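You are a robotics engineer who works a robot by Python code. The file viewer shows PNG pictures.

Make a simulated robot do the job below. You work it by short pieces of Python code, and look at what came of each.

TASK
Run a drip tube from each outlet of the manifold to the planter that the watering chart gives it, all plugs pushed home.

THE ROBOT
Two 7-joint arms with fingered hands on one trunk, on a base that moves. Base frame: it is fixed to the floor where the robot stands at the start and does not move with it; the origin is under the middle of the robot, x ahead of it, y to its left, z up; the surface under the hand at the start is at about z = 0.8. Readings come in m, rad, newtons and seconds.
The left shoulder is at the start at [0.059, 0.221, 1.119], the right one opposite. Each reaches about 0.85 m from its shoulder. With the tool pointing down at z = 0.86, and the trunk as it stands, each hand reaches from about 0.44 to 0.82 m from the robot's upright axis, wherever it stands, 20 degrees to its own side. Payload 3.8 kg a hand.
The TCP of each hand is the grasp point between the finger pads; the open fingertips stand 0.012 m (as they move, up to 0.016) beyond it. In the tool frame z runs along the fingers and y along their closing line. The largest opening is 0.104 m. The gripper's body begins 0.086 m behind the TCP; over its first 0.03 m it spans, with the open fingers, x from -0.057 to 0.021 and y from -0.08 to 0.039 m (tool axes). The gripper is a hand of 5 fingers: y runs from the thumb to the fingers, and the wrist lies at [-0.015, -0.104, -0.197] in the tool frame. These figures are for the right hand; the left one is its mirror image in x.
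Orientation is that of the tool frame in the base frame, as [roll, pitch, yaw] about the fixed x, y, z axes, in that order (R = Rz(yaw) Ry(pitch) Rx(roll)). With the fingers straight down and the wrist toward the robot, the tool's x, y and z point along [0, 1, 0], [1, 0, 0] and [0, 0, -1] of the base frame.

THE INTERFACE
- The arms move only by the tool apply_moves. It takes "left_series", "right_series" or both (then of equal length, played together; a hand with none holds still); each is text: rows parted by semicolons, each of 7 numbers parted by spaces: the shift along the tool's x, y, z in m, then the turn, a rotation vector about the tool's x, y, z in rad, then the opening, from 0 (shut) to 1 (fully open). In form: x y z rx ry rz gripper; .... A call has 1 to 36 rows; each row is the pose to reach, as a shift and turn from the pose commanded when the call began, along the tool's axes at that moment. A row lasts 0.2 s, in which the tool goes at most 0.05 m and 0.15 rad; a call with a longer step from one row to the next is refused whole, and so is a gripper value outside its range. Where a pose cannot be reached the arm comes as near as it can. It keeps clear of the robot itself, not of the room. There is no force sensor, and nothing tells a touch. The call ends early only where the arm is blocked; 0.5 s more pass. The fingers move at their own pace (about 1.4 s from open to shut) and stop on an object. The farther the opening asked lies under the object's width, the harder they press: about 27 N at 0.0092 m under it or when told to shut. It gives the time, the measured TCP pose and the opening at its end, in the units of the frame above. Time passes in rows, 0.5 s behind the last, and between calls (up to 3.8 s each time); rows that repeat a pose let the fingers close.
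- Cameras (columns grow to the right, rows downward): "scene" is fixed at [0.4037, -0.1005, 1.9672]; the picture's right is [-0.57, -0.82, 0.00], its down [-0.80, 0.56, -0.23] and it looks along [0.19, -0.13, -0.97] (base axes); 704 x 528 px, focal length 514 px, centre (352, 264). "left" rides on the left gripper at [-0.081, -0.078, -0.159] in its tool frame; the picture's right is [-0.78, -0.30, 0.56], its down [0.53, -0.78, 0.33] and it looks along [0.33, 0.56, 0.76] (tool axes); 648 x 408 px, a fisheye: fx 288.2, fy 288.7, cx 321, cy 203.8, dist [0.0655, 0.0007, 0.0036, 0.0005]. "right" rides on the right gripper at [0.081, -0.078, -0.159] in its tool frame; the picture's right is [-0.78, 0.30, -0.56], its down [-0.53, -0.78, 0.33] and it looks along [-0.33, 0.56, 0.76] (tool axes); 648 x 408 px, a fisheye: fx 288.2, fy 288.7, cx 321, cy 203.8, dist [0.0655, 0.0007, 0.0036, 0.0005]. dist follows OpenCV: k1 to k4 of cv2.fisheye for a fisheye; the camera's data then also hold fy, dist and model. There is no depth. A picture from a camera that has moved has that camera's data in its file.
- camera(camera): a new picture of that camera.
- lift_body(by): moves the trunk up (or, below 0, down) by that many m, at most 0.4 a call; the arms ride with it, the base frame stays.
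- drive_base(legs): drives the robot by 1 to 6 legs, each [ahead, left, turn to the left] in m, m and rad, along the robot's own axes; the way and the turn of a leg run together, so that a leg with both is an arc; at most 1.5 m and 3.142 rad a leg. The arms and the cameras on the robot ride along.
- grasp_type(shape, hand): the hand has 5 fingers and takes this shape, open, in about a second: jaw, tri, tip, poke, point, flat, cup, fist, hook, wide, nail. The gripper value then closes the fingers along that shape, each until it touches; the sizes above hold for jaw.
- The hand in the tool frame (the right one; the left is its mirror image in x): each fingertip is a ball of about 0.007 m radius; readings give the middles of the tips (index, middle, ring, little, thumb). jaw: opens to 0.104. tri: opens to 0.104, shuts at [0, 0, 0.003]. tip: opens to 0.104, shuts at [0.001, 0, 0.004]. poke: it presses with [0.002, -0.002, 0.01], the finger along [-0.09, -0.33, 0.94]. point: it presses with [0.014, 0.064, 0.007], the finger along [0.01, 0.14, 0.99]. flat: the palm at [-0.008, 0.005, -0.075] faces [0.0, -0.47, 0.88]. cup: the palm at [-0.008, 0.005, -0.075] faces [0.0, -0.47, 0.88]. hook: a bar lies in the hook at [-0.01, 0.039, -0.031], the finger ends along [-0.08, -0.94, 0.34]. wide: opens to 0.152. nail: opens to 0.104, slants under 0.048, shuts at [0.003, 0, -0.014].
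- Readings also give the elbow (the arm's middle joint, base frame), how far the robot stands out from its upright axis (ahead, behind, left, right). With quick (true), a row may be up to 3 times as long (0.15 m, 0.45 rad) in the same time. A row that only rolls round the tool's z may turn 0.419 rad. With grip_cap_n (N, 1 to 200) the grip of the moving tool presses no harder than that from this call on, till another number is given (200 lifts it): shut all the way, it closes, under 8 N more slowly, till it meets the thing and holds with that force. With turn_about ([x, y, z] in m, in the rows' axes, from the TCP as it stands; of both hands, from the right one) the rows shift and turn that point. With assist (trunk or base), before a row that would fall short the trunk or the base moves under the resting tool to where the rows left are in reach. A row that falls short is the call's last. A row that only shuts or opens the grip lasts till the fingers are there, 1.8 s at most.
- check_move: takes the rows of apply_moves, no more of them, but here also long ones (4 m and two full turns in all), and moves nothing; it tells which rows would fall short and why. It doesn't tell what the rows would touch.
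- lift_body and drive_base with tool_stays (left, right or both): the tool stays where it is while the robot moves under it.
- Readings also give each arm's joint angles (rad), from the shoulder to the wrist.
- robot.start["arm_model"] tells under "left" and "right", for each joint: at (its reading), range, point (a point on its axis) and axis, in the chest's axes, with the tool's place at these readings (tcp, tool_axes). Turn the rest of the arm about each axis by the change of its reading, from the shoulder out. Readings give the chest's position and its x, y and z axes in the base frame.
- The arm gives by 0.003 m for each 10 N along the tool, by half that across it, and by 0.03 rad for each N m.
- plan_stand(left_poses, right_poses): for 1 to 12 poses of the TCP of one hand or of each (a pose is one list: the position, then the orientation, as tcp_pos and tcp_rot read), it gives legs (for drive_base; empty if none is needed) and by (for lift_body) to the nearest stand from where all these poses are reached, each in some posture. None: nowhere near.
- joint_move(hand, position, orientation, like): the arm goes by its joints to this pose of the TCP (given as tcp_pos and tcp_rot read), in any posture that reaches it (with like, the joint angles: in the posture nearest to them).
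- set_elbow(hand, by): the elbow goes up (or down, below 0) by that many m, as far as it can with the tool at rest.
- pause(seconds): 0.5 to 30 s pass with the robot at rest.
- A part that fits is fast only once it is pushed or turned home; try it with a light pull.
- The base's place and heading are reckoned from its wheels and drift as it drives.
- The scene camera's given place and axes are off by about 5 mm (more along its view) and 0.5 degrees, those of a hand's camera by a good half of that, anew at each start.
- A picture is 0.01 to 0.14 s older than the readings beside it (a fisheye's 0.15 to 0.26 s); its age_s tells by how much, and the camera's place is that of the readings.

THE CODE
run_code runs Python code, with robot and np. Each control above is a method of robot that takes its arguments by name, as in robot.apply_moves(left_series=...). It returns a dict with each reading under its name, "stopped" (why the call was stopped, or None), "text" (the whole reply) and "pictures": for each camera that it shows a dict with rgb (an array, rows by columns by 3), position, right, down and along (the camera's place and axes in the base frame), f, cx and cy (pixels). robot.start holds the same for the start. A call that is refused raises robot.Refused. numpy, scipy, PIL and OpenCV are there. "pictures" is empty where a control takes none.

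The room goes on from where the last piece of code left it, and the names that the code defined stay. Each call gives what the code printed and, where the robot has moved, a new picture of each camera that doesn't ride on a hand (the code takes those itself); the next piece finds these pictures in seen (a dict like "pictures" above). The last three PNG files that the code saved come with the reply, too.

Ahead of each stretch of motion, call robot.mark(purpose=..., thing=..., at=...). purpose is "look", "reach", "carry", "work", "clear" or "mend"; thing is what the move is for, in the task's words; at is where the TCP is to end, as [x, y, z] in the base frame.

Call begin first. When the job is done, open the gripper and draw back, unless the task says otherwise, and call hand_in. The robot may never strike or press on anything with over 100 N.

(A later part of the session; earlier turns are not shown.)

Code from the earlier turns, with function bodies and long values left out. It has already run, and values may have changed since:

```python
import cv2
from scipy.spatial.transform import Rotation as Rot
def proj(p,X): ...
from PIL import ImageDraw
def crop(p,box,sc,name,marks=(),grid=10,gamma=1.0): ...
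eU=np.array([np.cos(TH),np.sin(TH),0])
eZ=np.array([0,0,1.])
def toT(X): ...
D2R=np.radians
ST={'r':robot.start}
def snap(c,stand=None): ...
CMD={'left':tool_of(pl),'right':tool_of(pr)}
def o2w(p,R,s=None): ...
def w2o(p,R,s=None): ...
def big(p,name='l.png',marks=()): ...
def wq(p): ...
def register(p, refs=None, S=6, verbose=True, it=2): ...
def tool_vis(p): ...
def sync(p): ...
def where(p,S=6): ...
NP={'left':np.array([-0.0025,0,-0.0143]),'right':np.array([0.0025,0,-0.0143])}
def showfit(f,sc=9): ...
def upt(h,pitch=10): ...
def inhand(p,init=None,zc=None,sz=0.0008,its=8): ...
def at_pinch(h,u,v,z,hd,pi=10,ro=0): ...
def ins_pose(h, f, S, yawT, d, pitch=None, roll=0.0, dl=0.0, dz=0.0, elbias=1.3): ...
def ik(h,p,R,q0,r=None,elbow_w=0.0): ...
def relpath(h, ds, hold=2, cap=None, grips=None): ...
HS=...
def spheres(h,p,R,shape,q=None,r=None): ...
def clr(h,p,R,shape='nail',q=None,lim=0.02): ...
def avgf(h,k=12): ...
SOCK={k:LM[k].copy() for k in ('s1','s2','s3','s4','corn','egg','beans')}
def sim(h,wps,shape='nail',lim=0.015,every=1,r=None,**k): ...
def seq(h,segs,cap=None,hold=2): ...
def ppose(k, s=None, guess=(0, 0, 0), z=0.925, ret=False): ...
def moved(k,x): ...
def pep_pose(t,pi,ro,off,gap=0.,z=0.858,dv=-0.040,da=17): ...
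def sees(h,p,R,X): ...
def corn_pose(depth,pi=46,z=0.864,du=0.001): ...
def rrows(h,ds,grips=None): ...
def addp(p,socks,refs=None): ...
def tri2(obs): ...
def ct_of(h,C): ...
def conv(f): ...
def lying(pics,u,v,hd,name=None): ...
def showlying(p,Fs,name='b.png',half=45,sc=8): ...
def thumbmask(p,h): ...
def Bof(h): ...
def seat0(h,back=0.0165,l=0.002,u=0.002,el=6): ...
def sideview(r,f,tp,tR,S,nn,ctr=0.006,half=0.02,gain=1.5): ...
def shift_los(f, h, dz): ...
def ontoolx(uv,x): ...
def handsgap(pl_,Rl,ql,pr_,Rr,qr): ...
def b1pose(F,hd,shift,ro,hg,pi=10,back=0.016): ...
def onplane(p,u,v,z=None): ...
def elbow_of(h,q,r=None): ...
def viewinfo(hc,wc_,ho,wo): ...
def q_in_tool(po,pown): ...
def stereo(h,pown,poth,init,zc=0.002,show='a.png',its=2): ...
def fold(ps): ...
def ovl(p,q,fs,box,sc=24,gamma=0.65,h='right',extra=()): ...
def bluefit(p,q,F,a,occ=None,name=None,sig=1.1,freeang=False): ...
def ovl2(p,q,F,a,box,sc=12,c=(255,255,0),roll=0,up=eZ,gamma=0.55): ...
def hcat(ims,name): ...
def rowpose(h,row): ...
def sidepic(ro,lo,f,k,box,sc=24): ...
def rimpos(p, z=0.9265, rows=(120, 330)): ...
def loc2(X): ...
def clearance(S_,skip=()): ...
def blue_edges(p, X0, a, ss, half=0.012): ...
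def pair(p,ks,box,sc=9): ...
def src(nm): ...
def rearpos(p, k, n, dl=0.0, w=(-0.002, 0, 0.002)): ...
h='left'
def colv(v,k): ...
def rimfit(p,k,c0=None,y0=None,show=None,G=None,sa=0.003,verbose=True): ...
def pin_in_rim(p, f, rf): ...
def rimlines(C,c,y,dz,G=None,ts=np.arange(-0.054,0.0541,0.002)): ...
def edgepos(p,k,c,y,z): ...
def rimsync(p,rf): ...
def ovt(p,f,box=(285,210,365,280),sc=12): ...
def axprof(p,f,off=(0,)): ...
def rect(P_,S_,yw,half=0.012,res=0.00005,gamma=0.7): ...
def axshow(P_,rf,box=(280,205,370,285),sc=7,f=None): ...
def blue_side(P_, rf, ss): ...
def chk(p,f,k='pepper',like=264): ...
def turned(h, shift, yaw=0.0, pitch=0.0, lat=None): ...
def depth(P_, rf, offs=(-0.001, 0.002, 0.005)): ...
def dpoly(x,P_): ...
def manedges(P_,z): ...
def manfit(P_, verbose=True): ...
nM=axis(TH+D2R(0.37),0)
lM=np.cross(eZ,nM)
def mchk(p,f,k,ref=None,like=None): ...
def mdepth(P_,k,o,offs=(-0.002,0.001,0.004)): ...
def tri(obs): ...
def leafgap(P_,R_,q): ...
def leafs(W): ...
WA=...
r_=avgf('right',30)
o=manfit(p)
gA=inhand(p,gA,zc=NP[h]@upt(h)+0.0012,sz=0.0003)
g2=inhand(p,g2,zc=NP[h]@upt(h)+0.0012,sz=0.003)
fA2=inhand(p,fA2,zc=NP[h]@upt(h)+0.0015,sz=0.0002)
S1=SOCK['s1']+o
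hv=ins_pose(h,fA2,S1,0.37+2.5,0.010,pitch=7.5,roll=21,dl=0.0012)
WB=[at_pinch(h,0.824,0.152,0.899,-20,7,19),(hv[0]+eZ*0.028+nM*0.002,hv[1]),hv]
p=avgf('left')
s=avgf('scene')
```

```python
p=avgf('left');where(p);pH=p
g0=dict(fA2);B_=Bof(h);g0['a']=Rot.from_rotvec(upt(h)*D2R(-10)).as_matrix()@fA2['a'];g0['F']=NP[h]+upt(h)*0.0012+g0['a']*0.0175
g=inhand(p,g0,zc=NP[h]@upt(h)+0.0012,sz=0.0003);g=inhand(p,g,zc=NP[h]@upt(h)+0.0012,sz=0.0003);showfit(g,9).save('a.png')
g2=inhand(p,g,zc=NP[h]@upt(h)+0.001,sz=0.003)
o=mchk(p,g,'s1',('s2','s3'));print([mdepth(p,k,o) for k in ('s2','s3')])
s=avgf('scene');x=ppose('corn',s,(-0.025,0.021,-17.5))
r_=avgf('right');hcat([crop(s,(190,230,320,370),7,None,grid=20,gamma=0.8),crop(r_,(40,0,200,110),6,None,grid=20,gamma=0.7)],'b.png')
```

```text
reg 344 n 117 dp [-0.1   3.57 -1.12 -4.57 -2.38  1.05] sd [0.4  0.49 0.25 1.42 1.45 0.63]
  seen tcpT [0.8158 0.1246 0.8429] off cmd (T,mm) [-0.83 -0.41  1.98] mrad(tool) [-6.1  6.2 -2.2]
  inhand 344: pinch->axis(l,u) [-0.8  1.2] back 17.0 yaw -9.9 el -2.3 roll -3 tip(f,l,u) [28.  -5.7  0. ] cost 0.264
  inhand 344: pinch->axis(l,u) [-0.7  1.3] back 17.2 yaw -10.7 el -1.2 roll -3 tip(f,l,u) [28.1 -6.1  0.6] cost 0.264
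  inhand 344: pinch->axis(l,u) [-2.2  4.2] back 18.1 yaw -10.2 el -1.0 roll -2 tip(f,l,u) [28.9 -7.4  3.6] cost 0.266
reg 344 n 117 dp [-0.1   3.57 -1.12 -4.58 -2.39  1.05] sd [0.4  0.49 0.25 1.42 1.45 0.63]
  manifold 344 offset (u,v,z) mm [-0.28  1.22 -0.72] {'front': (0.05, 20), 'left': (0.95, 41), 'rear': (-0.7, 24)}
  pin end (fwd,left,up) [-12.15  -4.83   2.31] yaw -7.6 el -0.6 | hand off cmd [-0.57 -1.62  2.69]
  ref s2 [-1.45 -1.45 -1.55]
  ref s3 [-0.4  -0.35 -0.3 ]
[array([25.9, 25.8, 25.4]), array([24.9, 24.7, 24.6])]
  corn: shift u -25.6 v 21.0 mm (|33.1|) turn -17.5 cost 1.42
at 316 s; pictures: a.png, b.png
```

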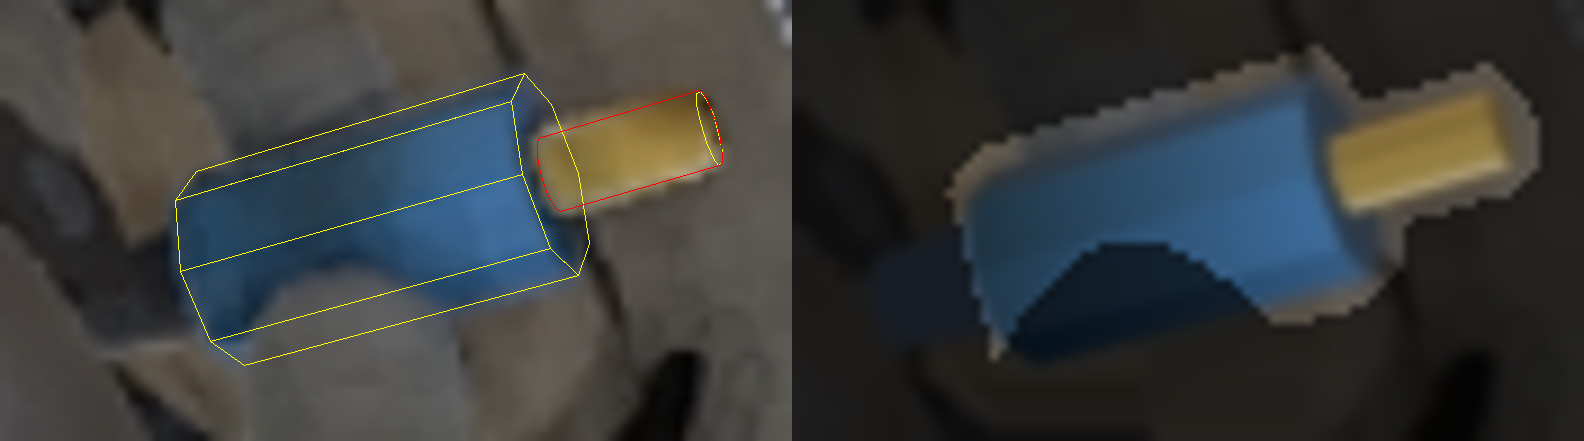

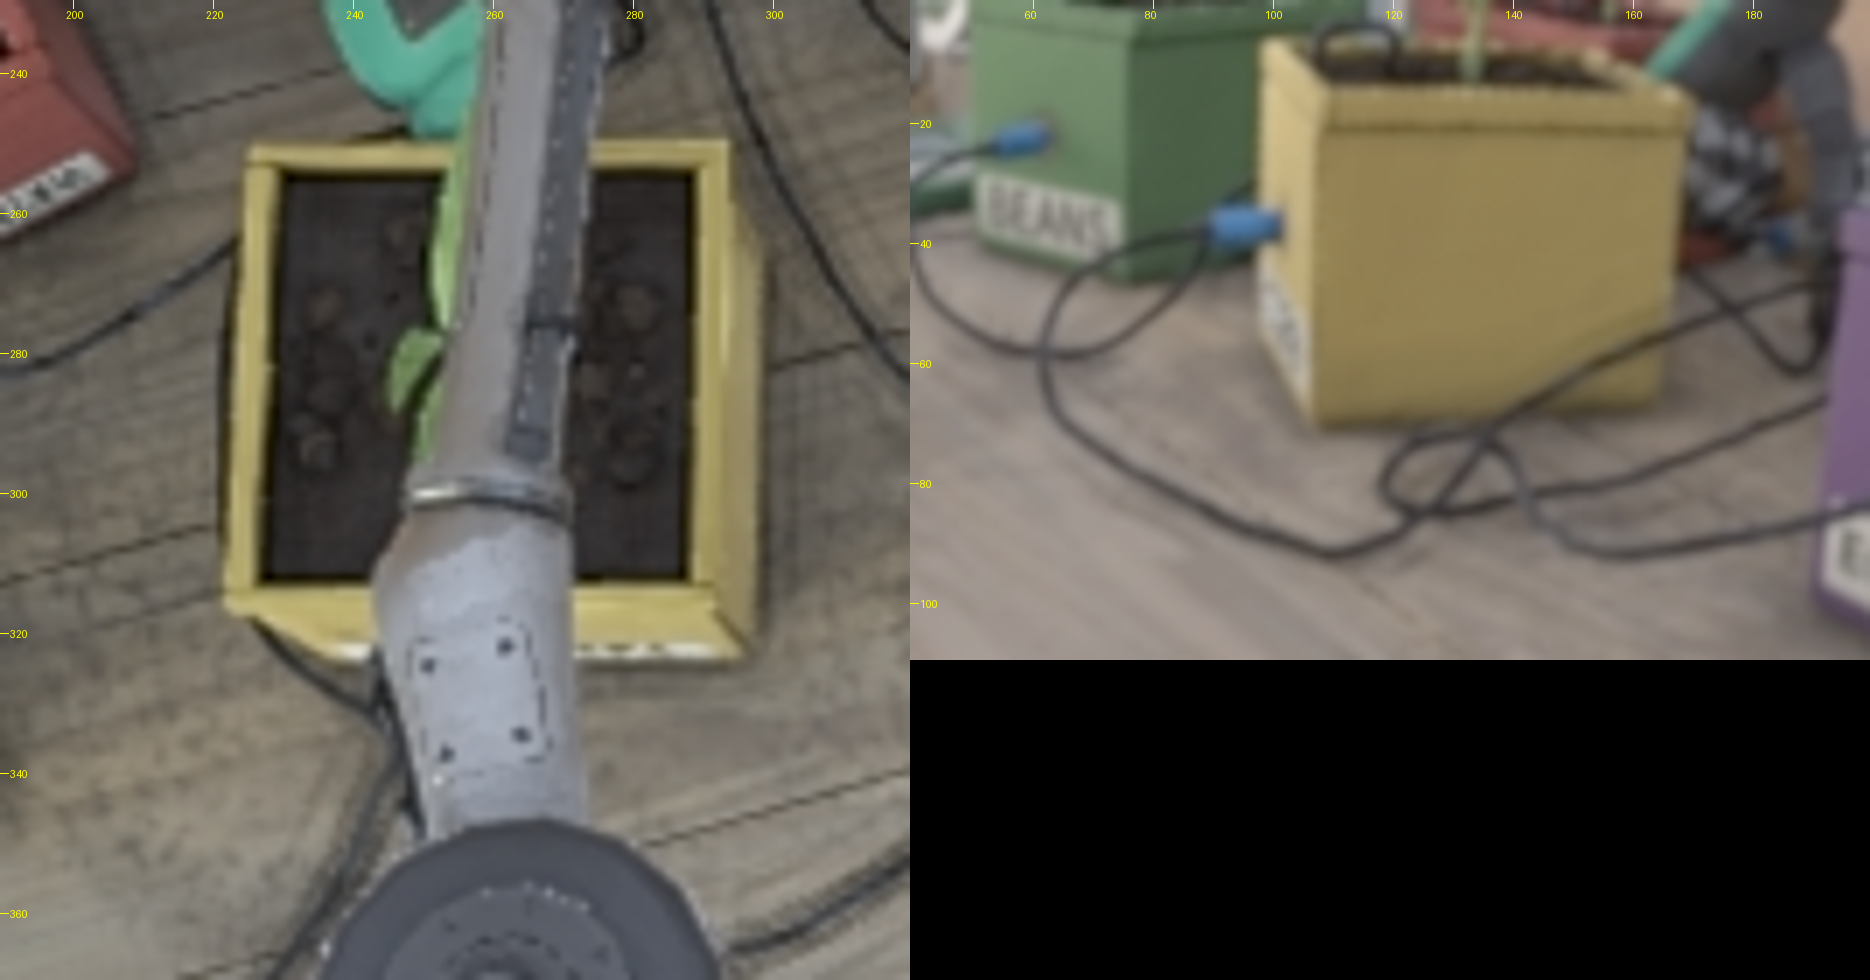

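```python
import inspect
big(pH,'l.png')
s=snap('scene');big(s,'s.png')
```

```text
at 316 s; pictures: l.png, s.png
```

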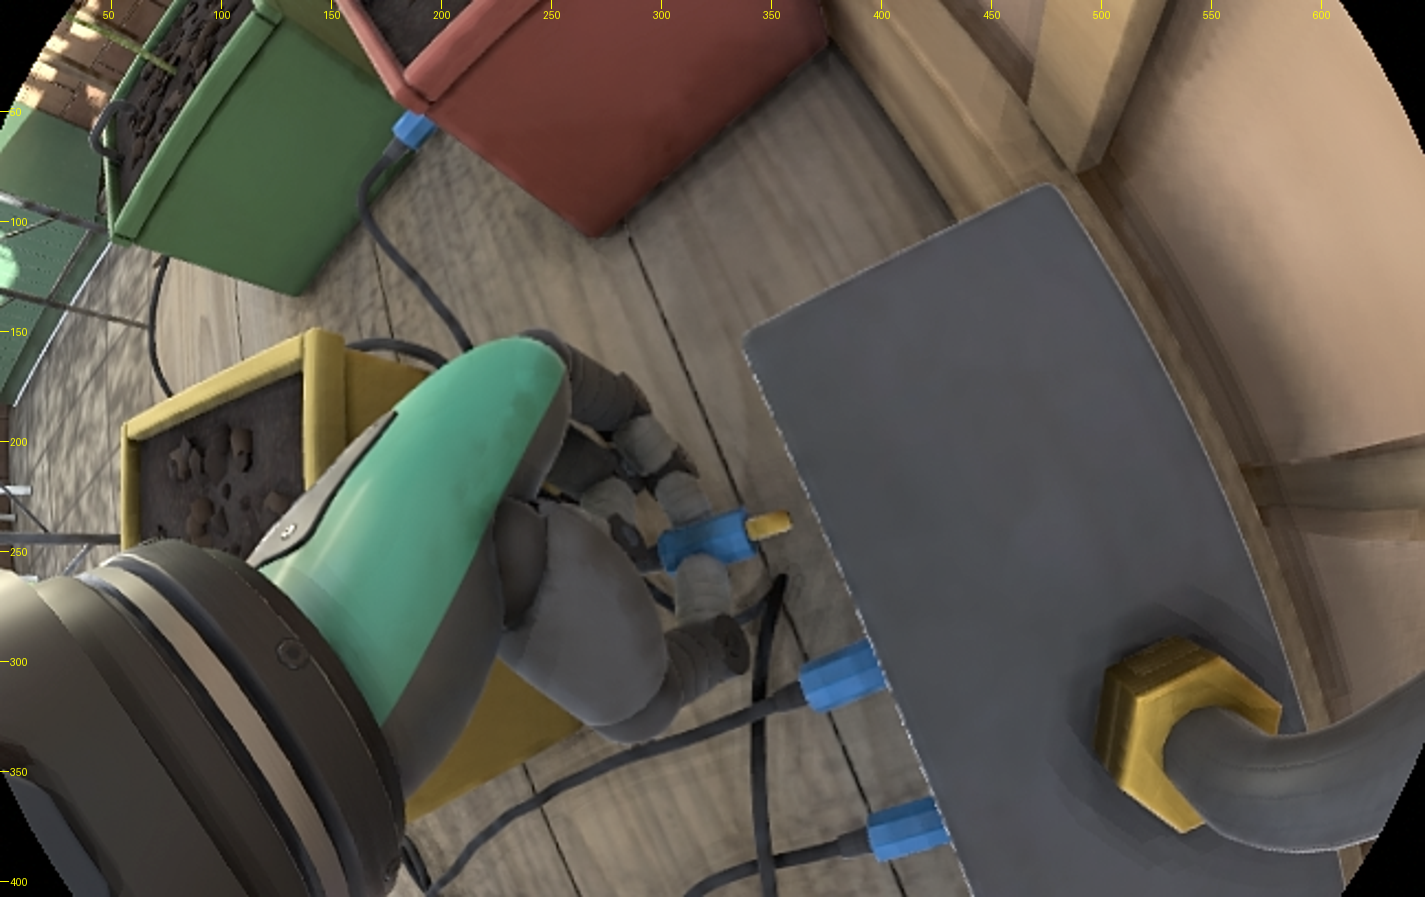

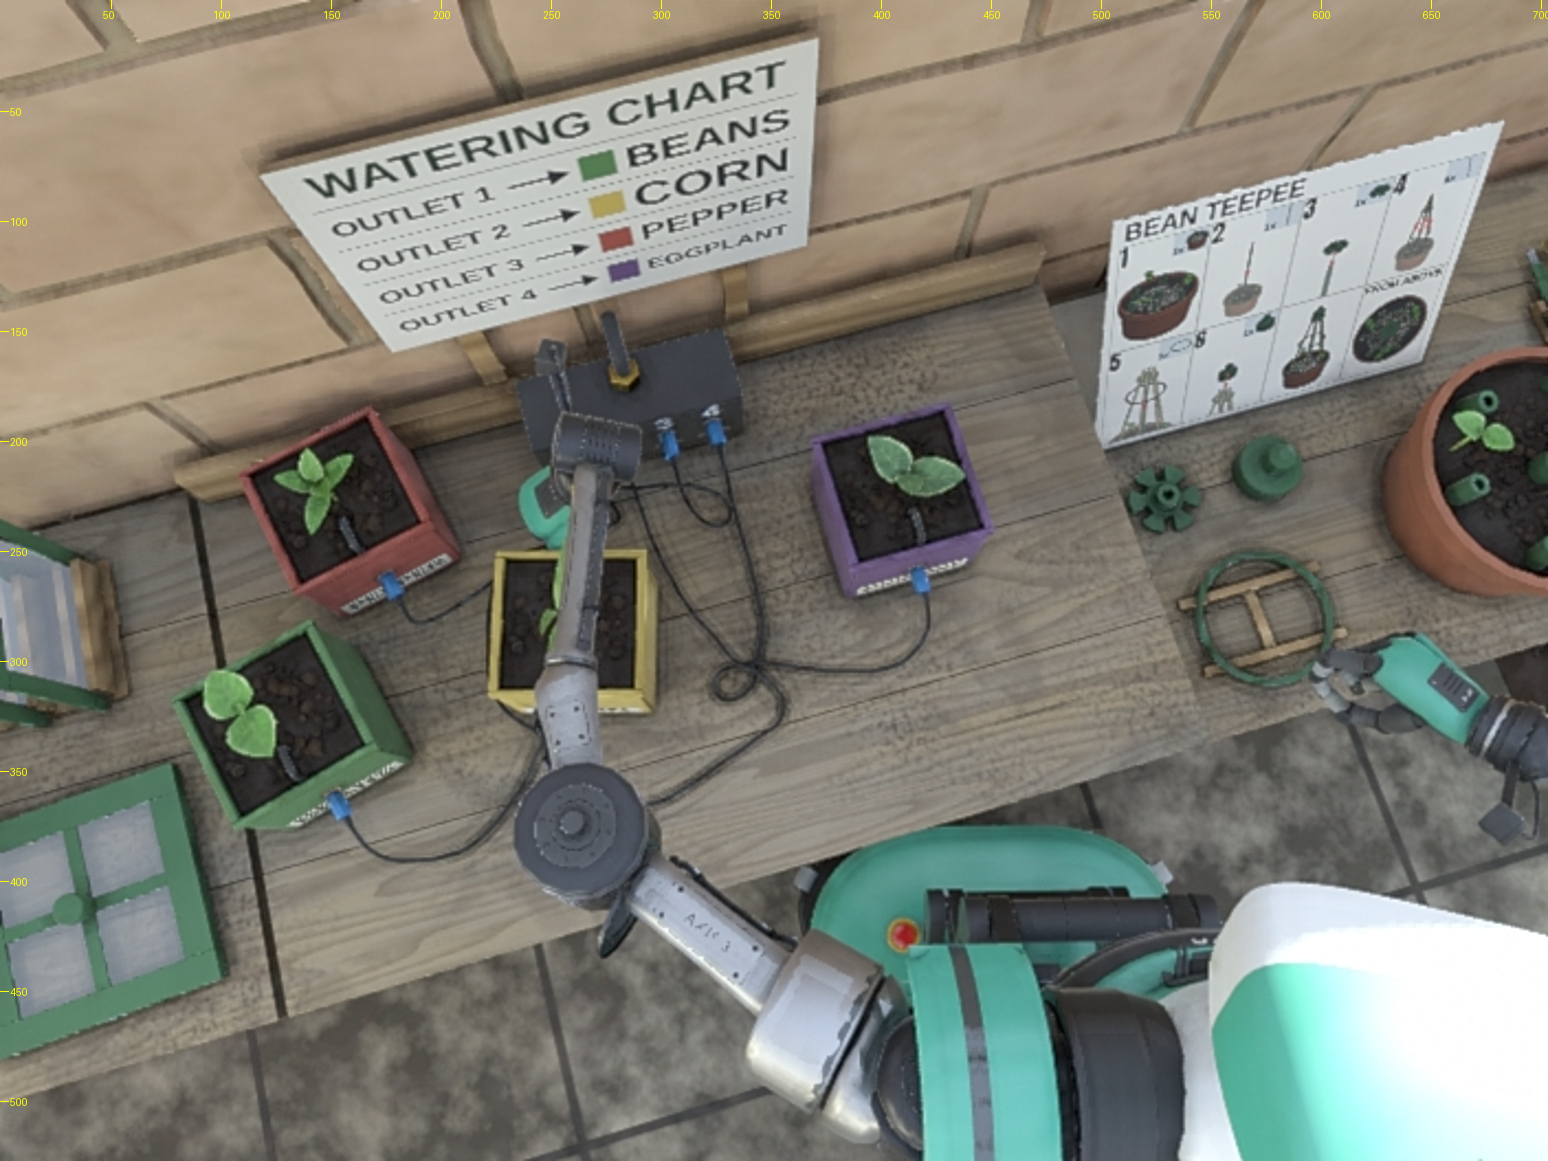

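```python
h='left'
q0=np.array(ST['r']['left_joint angles'])
for yw in (4,6,8):
  for fw in (0.007,0.0235):
    dl=0.00483+0.0003-0.029*np.sin(D2R(yw))
    P_,R_=turned(h,nM*fw+lM*dl-eZ*0.0016,yw,0.,lat=lM)
    q,er=ik(h,P_,R_,q0)
    print(yw,fw,round(dl*1000,1),np.round(q,2),round(er,2),clr(h,P_,R_,'nail',q,0.012))
print(len(HS['nail']), HS['nail'].round(4))
```

```text
4 0.007 3.1 [ 1.38  1.01 -1.41  1.05  1.18 -1.43  2.12] 0.0 {'corn': (9.5, 13), 'corn_plant': (-10.5, 28), 'plug_s2': (4.1, 4)}
4 0.0235 3.1 [ 1.39  0.93 -1.41  0.92  1.18 -1.42  2.06] 0.0 {'corn_plant': (-8.4, 27), 'manifold': (-0.9, 5), 'plug_s2': (4.1, 4)}
6 0.007 2.1 [ 1.38  1.   -1.41  1.04  1.18 -1.44  2.15] 0.0 {'corn': (9.5, 13), 'corn_plant': (-8.1, 28), 'plug_s2': (3.6, 4)}
6 0.0235 2.1 [ 1.39  0.93 -1.41  0.91  1.18 -1.43  2.09] 0.0 {'corn_plant': (-6.8, 27), 'manifold': (-2.1, 5), 'wall': (12.0, 20), 'plug_s2': (3.7, 4)}
8 0.007 1.1 [ 1.38  0.99 -1.41  1.04  1.18 -1.45  2.18] 0.0 {'corn': (9.4, 13), 'corn_plant': (-5.9, 27), 'plug_s2': (3.2, 4)}
8 0.0235 1.1 [ 1.4   0.92 -1.41  0.9   1.18 -1.44  2.12] 0.0 {'corn_plant': (-5.2, 27), 'manifold': (-3.4, 5), 'wall': (11.8, 20), 'plug_s2': (3.3, 4)}
11 [[ 0.003  0.02  -0.014  0.009]
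 [ 0.003  0.036 -0.024  0.01 ]
 [ 0.005  0.048 -0.038  0.011]
 [ 0.002 -0.02  -0.014  0.009]
 [ 0.002 -0.046 -0.02   0.011]
 [ 0.002 -0.05  -0.045  0.018]
 [-0.009  0.002 -0.033  0.009]
 [-0.009  0.03  -0.033  0.01 ]
 [-0.027  0.028 -0.04   0.01 ]
 [-0.044  0.024 -0.048  0.011]
 [-0.03   0.    -0.045  0.012]]
at 316 s; pictures: none, as the robot has not moved
```

```python
q=wq(pH)
tp,tR=tool_vis(pH)
Sp=spheres(h,tp,tR,'nail')
for i in (3,4,5): print(i,np.round(toT(Sp[i,:3]),4),Sp[i,3],np.round(proj(q,Sp[i:i+1,:3]),1), 'gap',round(((SOCK['s1']-Sp[i,:3])@nM-Sp[i,3])*1000,1))
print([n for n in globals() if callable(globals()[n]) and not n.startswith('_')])
im=crop(pH,(200,150,440,370),5,None,grid=20,gamma=0.7);d=ImageDraw.Draw(im)
for i in (0,1,2,3,4,5):
    c=Sp[i,:3];v=c-q['position'];v/=np.linalg.norm(v);e1=np.cross(v,eZ+0.3*eU);e1/=np.linalg.norm(e1);e2=np.cross(v,e1);a=np.linspace(0,6.3,40)
    uv=proj(q,c+Sp[i,3]*(np.cos(a)[:,None]*e1+np.sin(a)[:,None]*e2));d.line([tuple((x-[200,150]+.5)*5) for x in uv],fill=(255,255,0))
im.save('l.png')
print(ST['r'].get('left_fingertips') , [k for k in ST['r'] if k.startswith('left')])
```

```text
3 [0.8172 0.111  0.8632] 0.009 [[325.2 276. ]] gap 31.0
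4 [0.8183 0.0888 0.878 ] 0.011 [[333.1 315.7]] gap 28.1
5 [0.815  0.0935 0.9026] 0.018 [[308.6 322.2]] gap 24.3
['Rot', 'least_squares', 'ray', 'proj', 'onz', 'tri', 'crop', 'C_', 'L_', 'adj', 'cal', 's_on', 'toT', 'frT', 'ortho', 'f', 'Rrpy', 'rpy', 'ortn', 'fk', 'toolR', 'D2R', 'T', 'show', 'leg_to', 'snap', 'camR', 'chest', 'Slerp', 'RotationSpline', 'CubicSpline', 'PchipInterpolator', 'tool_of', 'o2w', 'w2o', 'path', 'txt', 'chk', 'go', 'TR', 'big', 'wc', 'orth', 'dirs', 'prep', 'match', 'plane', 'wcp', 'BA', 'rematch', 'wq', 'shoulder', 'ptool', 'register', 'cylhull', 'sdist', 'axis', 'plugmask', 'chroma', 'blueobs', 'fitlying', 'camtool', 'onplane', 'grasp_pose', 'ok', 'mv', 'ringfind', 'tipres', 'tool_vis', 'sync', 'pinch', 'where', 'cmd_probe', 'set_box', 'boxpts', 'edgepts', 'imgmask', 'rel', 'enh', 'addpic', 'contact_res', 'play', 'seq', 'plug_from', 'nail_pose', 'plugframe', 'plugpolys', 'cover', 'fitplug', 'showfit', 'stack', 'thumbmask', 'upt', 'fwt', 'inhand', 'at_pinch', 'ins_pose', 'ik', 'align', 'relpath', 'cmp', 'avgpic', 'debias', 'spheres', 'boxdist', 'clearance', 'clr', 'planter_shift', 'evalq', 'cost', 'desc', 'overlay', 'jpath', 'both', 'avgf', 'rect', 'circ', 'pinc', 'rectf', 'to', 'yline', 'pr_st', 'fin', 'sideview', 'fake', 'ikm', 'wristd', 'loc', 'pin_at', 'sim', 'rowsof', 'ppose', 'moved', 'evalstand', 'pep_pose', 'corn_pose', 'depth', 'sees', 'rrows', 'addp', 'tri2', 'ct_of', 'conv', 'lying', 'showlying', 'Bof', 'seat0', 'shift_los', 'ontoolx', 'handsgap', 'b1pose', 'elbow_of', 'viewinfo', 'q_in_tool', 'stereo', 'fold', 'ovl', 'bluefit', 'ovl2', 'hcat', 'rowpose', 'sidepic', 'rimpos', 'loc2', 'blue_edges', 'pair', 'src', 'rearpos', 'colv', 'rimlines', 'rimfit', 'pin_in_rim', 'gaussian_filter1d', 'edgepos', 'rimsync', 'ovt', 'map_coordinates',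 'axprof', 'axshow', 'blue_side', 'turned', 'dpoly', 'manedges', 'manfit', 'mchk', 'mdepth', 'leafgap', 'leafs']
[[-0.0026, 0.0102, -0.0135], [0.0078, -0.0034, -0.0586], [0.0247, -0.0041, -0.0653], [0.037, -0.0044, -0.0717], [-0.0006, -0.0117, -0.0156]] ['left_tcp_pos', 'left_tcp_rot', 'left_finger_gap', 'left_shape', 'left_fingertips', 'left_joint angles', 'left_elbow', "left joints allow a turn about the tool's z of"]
at 316 s; pictures: l.png
```

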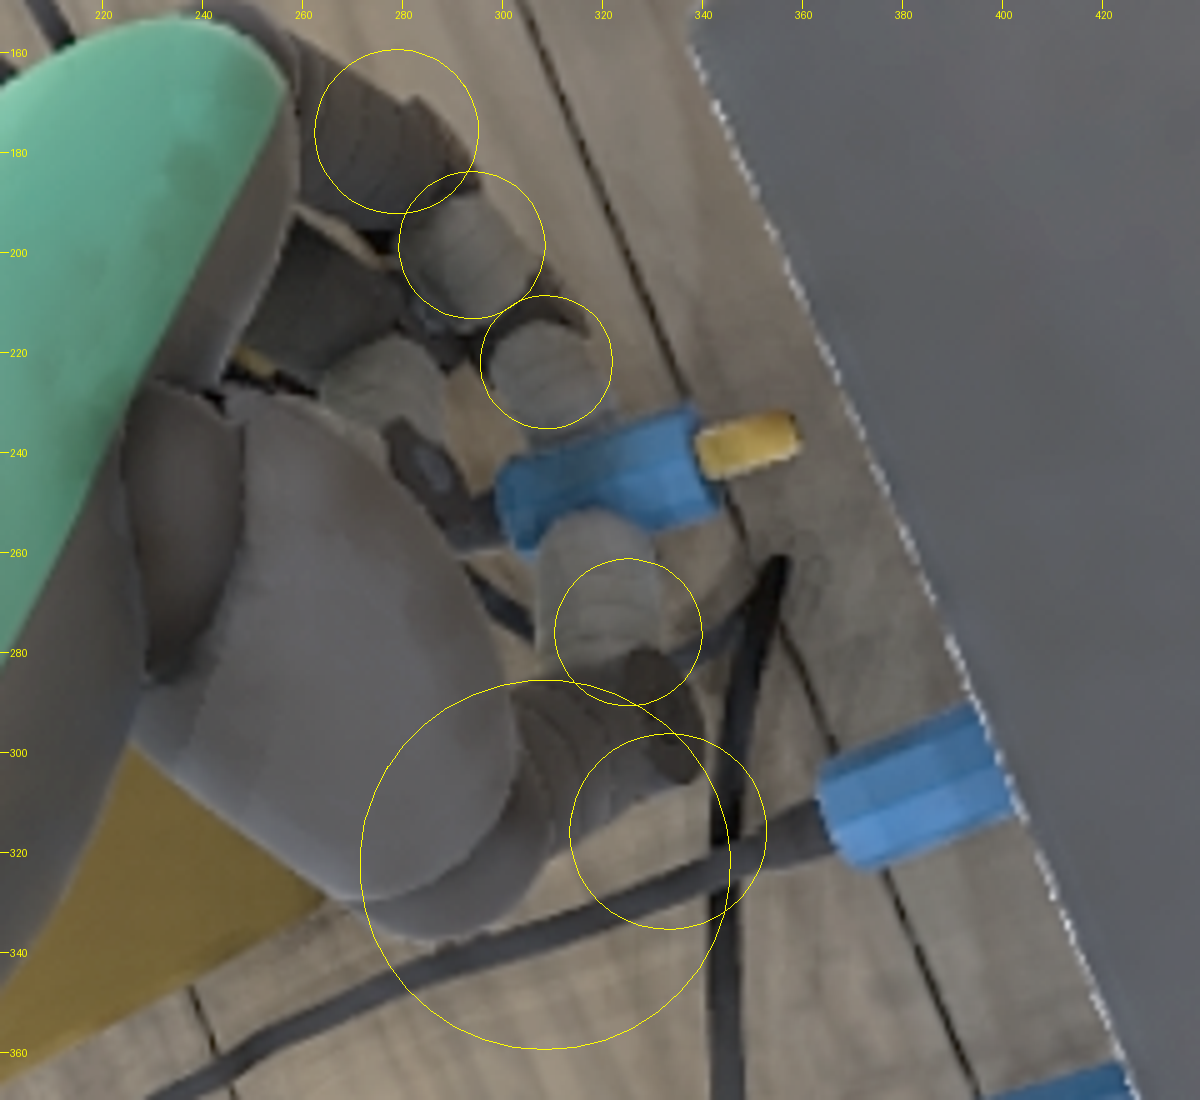

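```python
h='left'
P_,R_=turned(h,nM*0.007+lM*0.0016-eZ*0.0016,7.,0.,lat=lM)
robot.mark(purpose='carry',thing='plug of the beans tube to outlet 1',at=[float(x) for x in w2o(P_,R_)[0]])
seq(h,[([(P_,R_)],dict(n=3))],hold=2)
p=avgf(h);g2=inhand(p,init=g,zc=NP[h]@upt(h)+0.0015);o=mchk(p,g2,'s1',('s2','s3'),like=344)
print(p['id'],ST['r']['left_fingertips'])
big(p,'l.png');showfit(g2).save('f.png')
```

```text
pic 348 rows 5 t 317.3 stopped None gap 0.0069 tips [-0.0026, 0.0102, -0.0135] [-0.0006, -0.0117, -0.0156] []
  q [1.382, 0.984, -1.407, 1.009, 1.175, -1.459, 2.15] elbowT [0.4773 0.1499 1.1191]
  inhand 349: pinch->axis(l,u) [-0.2 -0.1] back 16.0 yaw -8.2 el -4.7 roll -1 tip(f,l,u) [27.1 -4.2 -2.4] cost 0.264
reg 349 n 137 dp [-0.14  4.08 -0.08 -4.39 -2.1   1.09] sd [0.37 0.47 0.23 1.3  1.36 0.58]
  manifold 349 offset (u,v,z) mm [-0.21  1.06 -0.85] {'front': (-0.13, 16), 'left': (0.8, 41), 'rear': (-0.65, 26)}
  pin end (fwd,left,up) [-5.42  0.92 -2.23] yaw 0.6 el -4.8 | hand off cmd [ 0.15 -1.51  3.22]
  ref s2 [-1.1  -1.25 -1.25]
  ref s3 [-0.55 -0.65 -0.5 ]
349 [[-0.0026, 0.0102, -0.0135], [0.0078, -0.0034, -0.0586], [0.0247, -0.0041, -0.0653], [0.037, -0.0044, -0.0717], [-0.0006, -0.0117, -0.0156]]
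at 318 s; pictures: scene, l.png, f.png
```

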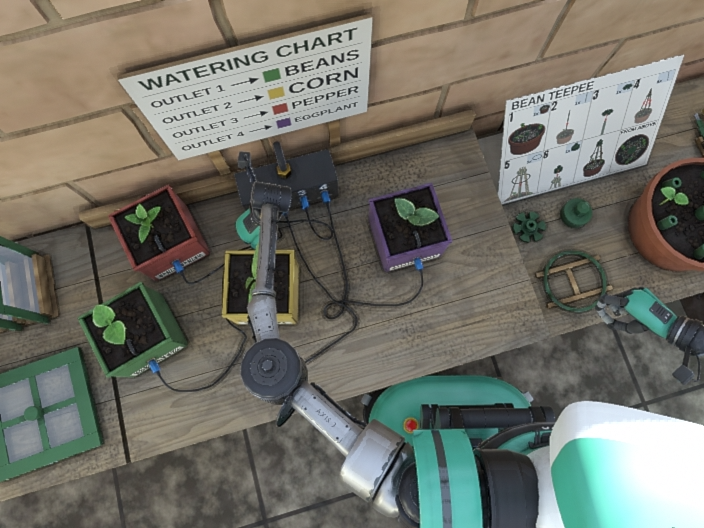

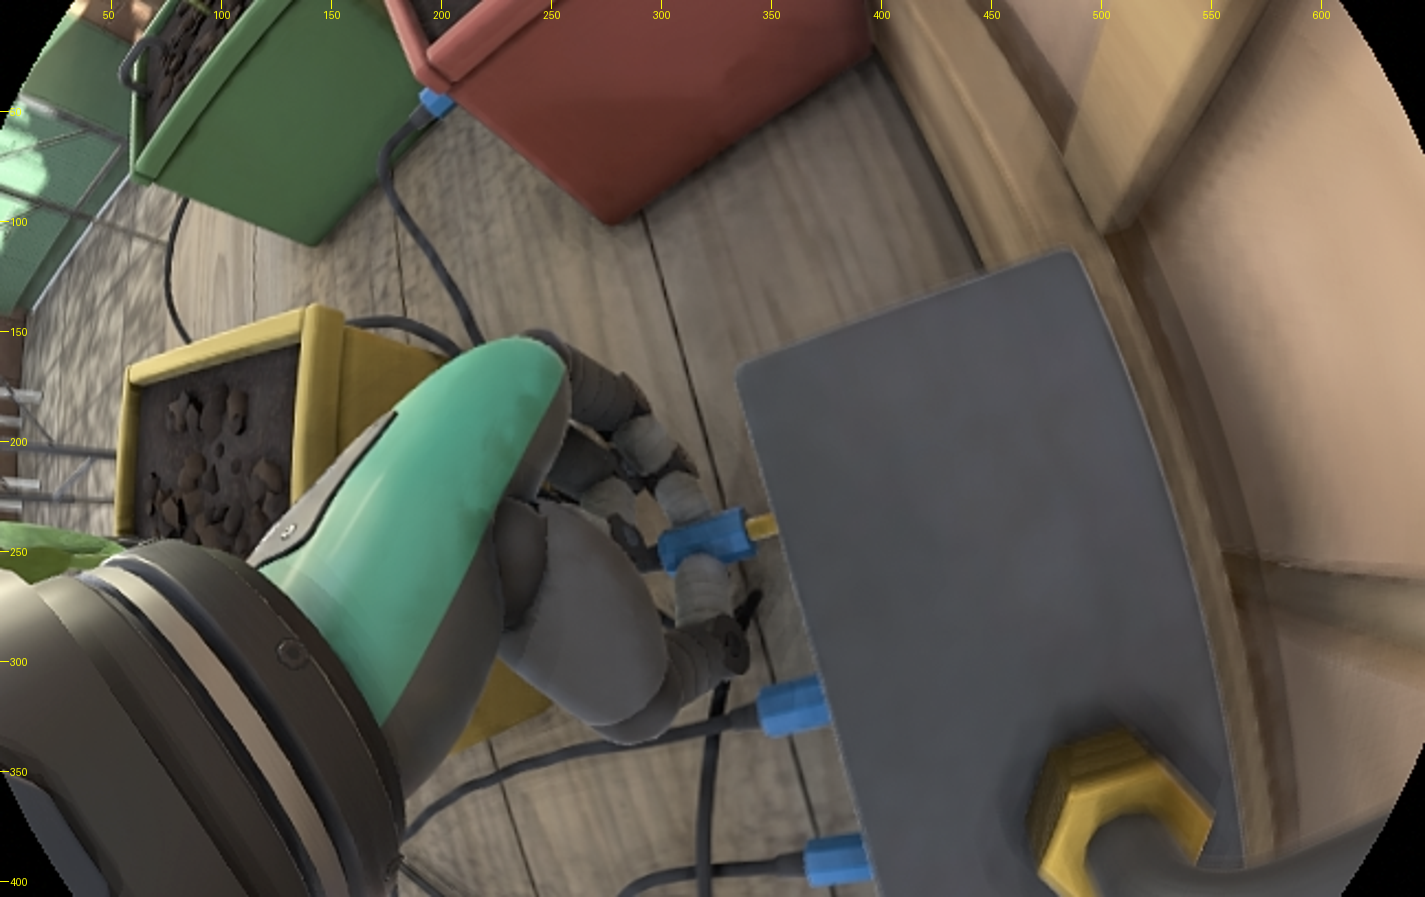

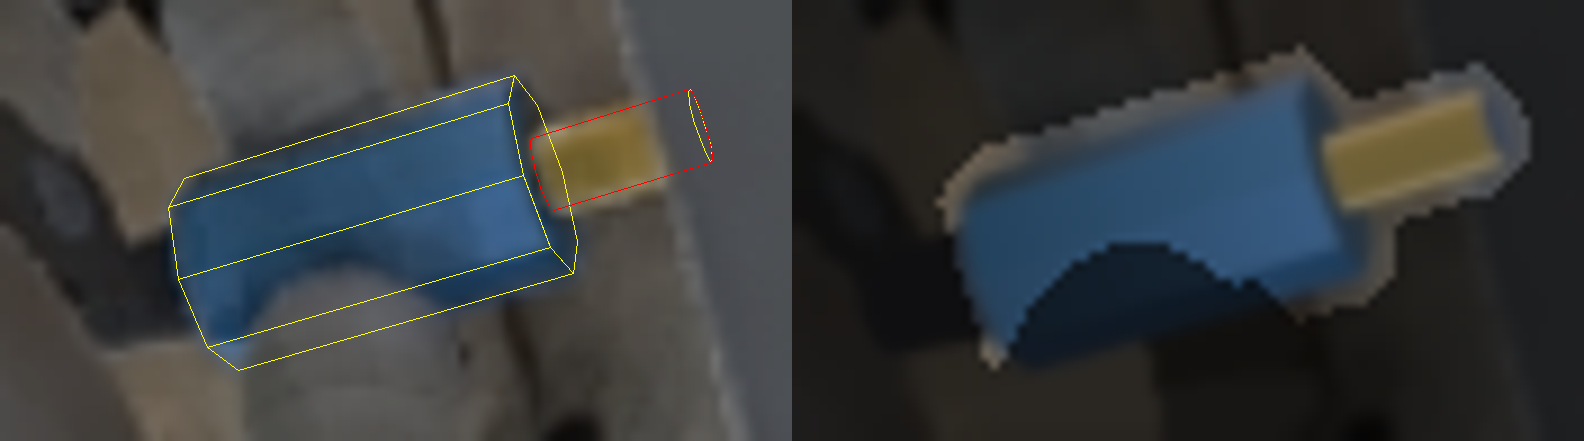

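```python
p349=p
hcat([ovt(pH,g,sc=9),ovt(p349,g,sc=9)],'f.png')
o=mchk(p349,g,'s1',('s2','s3'),like=349)
# image shift of plug between the two pictures
A=pH['f32'][226:264,296:345];
def sh(p):
    a=pH['f32'];b=p['f32'];ca=(a[...,2]-a[...,0]);cb=(b[...,2]-b[...,0])
    out=[]
    for box in ((296,236,315,264),(325,226,348,258)):
        x0,y0,x1,y1=box;best=None
        for dx in np.arange(-1.5,1.51,0.1):
            for dy in np.arange(-1.5,1.51,0.1):
                M=np.float32([[1,0,-dx],[0,1,-dy]]);w=cv2.warpAffine(cb,M,(648,408),flags=cv2.INTER_CUBIC)[y0:y1,x0:x1]
                c=np.corrcoef(w.ravel(),ca[y0:y1,x0:x1].ravel())[0,1]
                if best is None or c>best[0]: best=(round(c,3),round(dx,1),round(dy,1))
        out.append(best)
    return out
print(sh(p349))
```

```text
reg 349 n 136 dp [-0.15  4.09 -0.08 -4.34 -2.06  1.08] sd [0.37 0.47 0.23 1.3  1.36 0.58]
  manifold 349 offset (u,v,z) mm [-0.21  1.11 -0.85] {'front': (-0.13, 16), 'left': (0.85, 41), 'rear': (-0.65, 26)}
  pin end (fwd,left,up) [-4.14  0.35  1.2 ] yaw -0.5 el -0.6 | hand off cmd [ 0.14 -1.56  3.22]
  ref s2 [-1.18 -1.3  -1.3 ]
  ref s3 [-0.6  -0.7  -0.58]
[(np.float64(0.994), np.float64(0.0), np.float64(0.0)), (np.float64(0.991), np.float64(-0.3), np.float64(-0.6))]
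at 318 s; pictures: f.png
```

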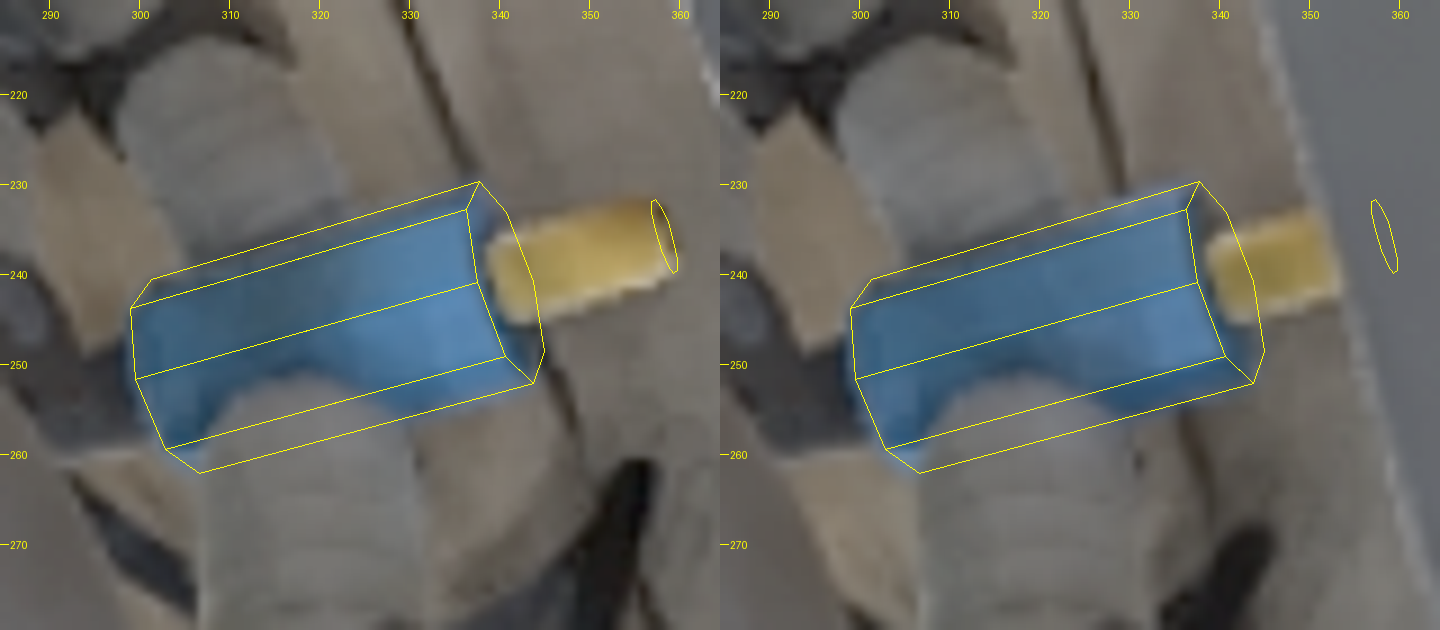

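```python
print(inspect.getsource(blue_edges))
q=wq(p349);print('cam in T',toT(q['position']))
tp,tR=tool_vis(p349)
for k in ('s2','s3'): print(k,blue_edges(p349,SOCK[k]+o,nM,[-0.014,-0.017,-0.02,-0.023]), mdepth(p349,k,o))
print('held',blue_edges(p349,SOCK['s1']+o,nM,[-0.0175,-0.019,-0.021,-0.023]))
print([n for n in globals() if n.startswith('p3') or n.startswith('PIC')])
```

```text
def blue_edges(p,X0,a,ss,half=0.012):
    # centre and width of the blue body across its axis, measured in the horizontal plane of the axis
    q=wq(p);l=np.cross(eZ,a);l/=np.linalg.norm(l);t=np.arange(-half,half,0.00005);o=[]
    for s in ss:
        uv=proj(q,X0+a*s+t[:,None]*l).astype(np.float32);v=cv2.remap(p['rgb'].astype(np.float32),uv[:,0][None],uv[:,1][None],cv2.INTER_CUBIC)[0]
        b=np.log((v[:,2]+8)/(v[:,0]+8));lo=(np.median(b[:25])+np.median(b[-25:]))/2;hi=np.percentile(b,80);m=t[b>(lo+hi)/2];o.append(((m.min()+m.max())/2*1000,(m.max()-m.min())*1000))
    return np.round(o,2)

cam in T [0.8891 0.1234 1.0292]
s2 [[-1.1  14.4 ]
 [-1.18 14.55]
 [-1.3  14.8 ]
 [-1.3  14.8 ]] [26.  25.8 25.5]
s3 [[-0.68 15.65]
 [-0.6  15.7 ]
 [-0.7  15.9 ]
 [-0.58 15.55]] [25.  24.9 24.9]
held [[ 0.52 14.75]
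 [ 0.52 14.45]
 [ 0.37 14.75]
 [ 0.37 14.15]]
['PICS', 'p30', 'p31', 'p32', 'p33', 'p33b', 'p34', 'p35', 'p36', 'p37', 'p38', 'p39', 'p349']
at 318 s; pictures: none, as the robot has not moved
```

```python
c0=CMD[h]
robot.mark(purpose='work',thing='push the plug into outlet 1',at=[float(x) for x in w2o(o2w(*CMD[h])[0]+nM*0.009,np.eye(3))[0]])
relpath(h,[nM*s-lM*0.0005-eZ*0.0003 for s in (0.0025,0.005,0.0072,0.0092)],hold=2)
p=avgf(h);o=mchk(p,g,'s1',('s2','s3'),like=349)
print(p['id'],ST['r']['left_fingertips'],mdepth(p,'s1',o,offs=(0.0,0.002,0.004)),sh(p))
print('held',blue_edges(p,SOCK['s1']+o,nM,[-0.012,-0.014,-0.016]))
hcat([ovt(p349,g,sc=9),ovt(p,g,sc=9)],'f.png');big(p,'l.png')
```

```text
pic 350 rows 6 t 318.8 stopped None gap 0.0069 tips [-0.0026, 0.0102, -0.0135] [-0.0006, -0.0117, -0.0156] []
  q [1.386, 0.948, -1.405, 0.948, 1.171, -1.456, 2.126] elbowT [0.4857 0.138  1.1164]
reg 351 n 147 dp [-1.21  3.36 -1.06 -2.97 -3.7   1.41] sd [0.34 0.44 0.22 1.23 1.24 0.56]
  manifold 351 offset (u,v,z) mm [-0.21  1.12 -1.04] {'front': (-0.25, 17), 'left': (0.8, 41), 'rear': (-0.7, 26)}
  pin end (fwd,left,up) [2.11 1.04 0.28] yaw -0.3 el -0.7 | hand off cmd [-2.8  -0.47  2.63]
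  ref s2 [-1.25 -1.58 -1.8 ]
code209:6: RuntimeWarning: invalid value encountered in log
  b=np.log((v[:,2]+8)/(v[:,0]+8));lo=(np.median(b[:25])+np.median(b[-25:]))/2;hi=np.percentile(b,80);m=t[b>(lo+hi)/2];o.append(((m.min()+m.max())/2*1000,(m.max()-m.min())*1000))
Traceback (most recent call last):
  File "code307", line 5, in <module>
    p=avgf(h);o=mchk(p,g,'s1',('s2','s3'),like=349)
                ~~~~^^^^^^^^^^^^^^^^^^^^^^^^^^^^^^^
  File "code284", line 7, in mchk
    for r in (ref or ()): print('  ref',r,blue_edges(p,SOCK[r]+o,nM,[-0.017,-0.02,-0.023])[:,0])
                                          ~~~~~~~~~~^^^^^^^^^^^^^^^^^^^^^^^^^^^^^^^^^^^^^^
  File "code209", line 6, in blue_edges
    b=np.log((v[:,2]+8)/(v[:,0]+8));lo=(np.median(b[:25])+np.median(b[-25:]))/2;hi=np.percentile(b,80);m=t[b>(lo+hi)/2];o.append(((m.min()+m.max())/2*1000,(m.max()-m.min())*1000))
                                                                                                                                   ~~~~~^^
ValueError: zero-size array to reduction operation minimum which has no identity
at 319 s; pictures: scene
```

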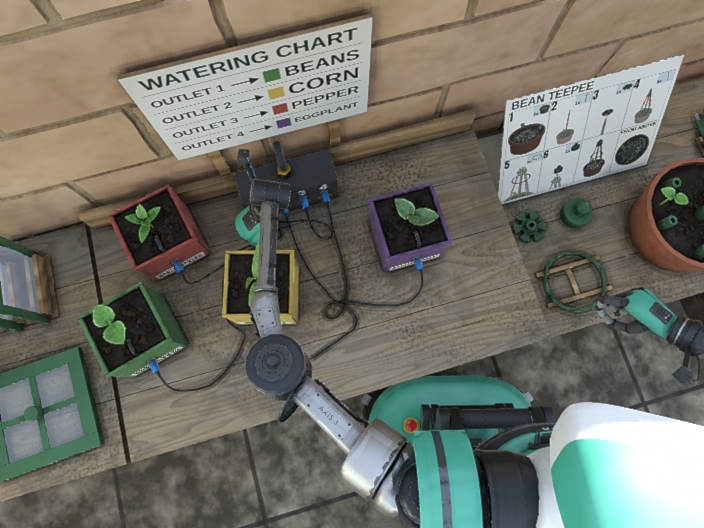

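```python
p351=p
o=mchk(p,g,'s1',None,like=351)
print(p['id'],ST['r']['left_fingertips'],mdepth(p,'s1',o,offs=(0.0,0.002,0.004)),sh(p))
print('held',blue_edges(p,SOCK['s1']+o,nM,[-0.0165,-0.018,-0.02]))
hcat([ovt(p349,g,sc=9),ovt(p,g,sc=9)],'f.png');big(p,'l.png')
r=ST['r'];print(r['text'][:900])
pc,Rc=CMD[h];print('read-cmd', np.round(np.stack([nM,lM,eZ])@(o2w(np.array(r['left_tcp_pos']),np.eye(3))[0]-o2w(pc,Rc)[0])*1000,2))
```

```text
reg 351 n 147 dp [-1.21  3.35 -1.07 -2.98 -3.68  1.4 ] sd [0.34 0.44 0.22 1.23 1.24 0.56]
  manifold 351 offset (u,v,z) mm [-0.21  1.12 -1.04] {'front': (-0.25, 17), 'left': (0.8, 41), 'rear': (-0.7, 26)}
  pin end (fwd,left,up) [2.12 1.05 0.29] yaw -0.3 el -0.7 | hand off cmd [-2.8  -0.47  2.64]
351 [[-0.0026, 0.0102, -0.0135], [0.0078, -0.0034, -0.0586], [0.0247, -0.0041, -0.0653], [0.037, -0.0044, -0.0717], [-0.0006, -0.0117, -0.0156]] [36.3 36.5 36.6] [(np.float64(0.976), np.float64(-1.0), np.float64(0.6)), (np.float64(0.901), np.float64(-1.5), np.float64(-0.2))]
held [[ 0.95 14.1 ]
 [ 0.85 13.7 ]
 [ 0.8  13.2 ]]
t: 318.8
left_tcp_pos: [0.8309, -0.1498, 0.8414]
left_tcp_rot: [-2.782, 0.111, 3.061]
left_finger_gap: 0.0069
left_shape: nail
left_fingertips: [[-0.0026, 0.0102, -0.0135], [0.0078, -0.0034, -0.0586], [0.0247, -0.0041, -0.0653], [0.037, -0.0044, -0.0717], [-0.0006, -0.0117, -0.0156]]
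left_joint angles: [1.386, 0.948, -1.405, 0.948, 1.171, -1.456, 2.126]
left_elbow: [0.5043, -0.0259, 1.1164]
right_tcp_pos: [0.243, -0.6157, 0.8889]
right_tcp_rot: [2.768, -0.364, 1.676]
right_finger_gap: 0.0
right_shape: nail
right_fingertips: [[0.0042, 0.0031, -0.014], [-0.0076, -0.0027, -0.0586], [-0.0257, -0.0035, -0.0665], [-0.0374, -0.0054, -0.0697], [0.0018, -0.0066, -0.0156]]
right_joint angles: [1.496, 1.803, -1.965, 2.375, 2.309, -0.241, -0.843]
right_elbow: [-0.2098, -0.6934, 1.1641]
left joints allow a turn about the tool's z of: [1.571, -0.349]
trunk travel left (down, up): [-0.248, 0.208]
robot
read-cmd [0.86 4.3  2.35]
at 319 s; pictures: f.png, l.png
```

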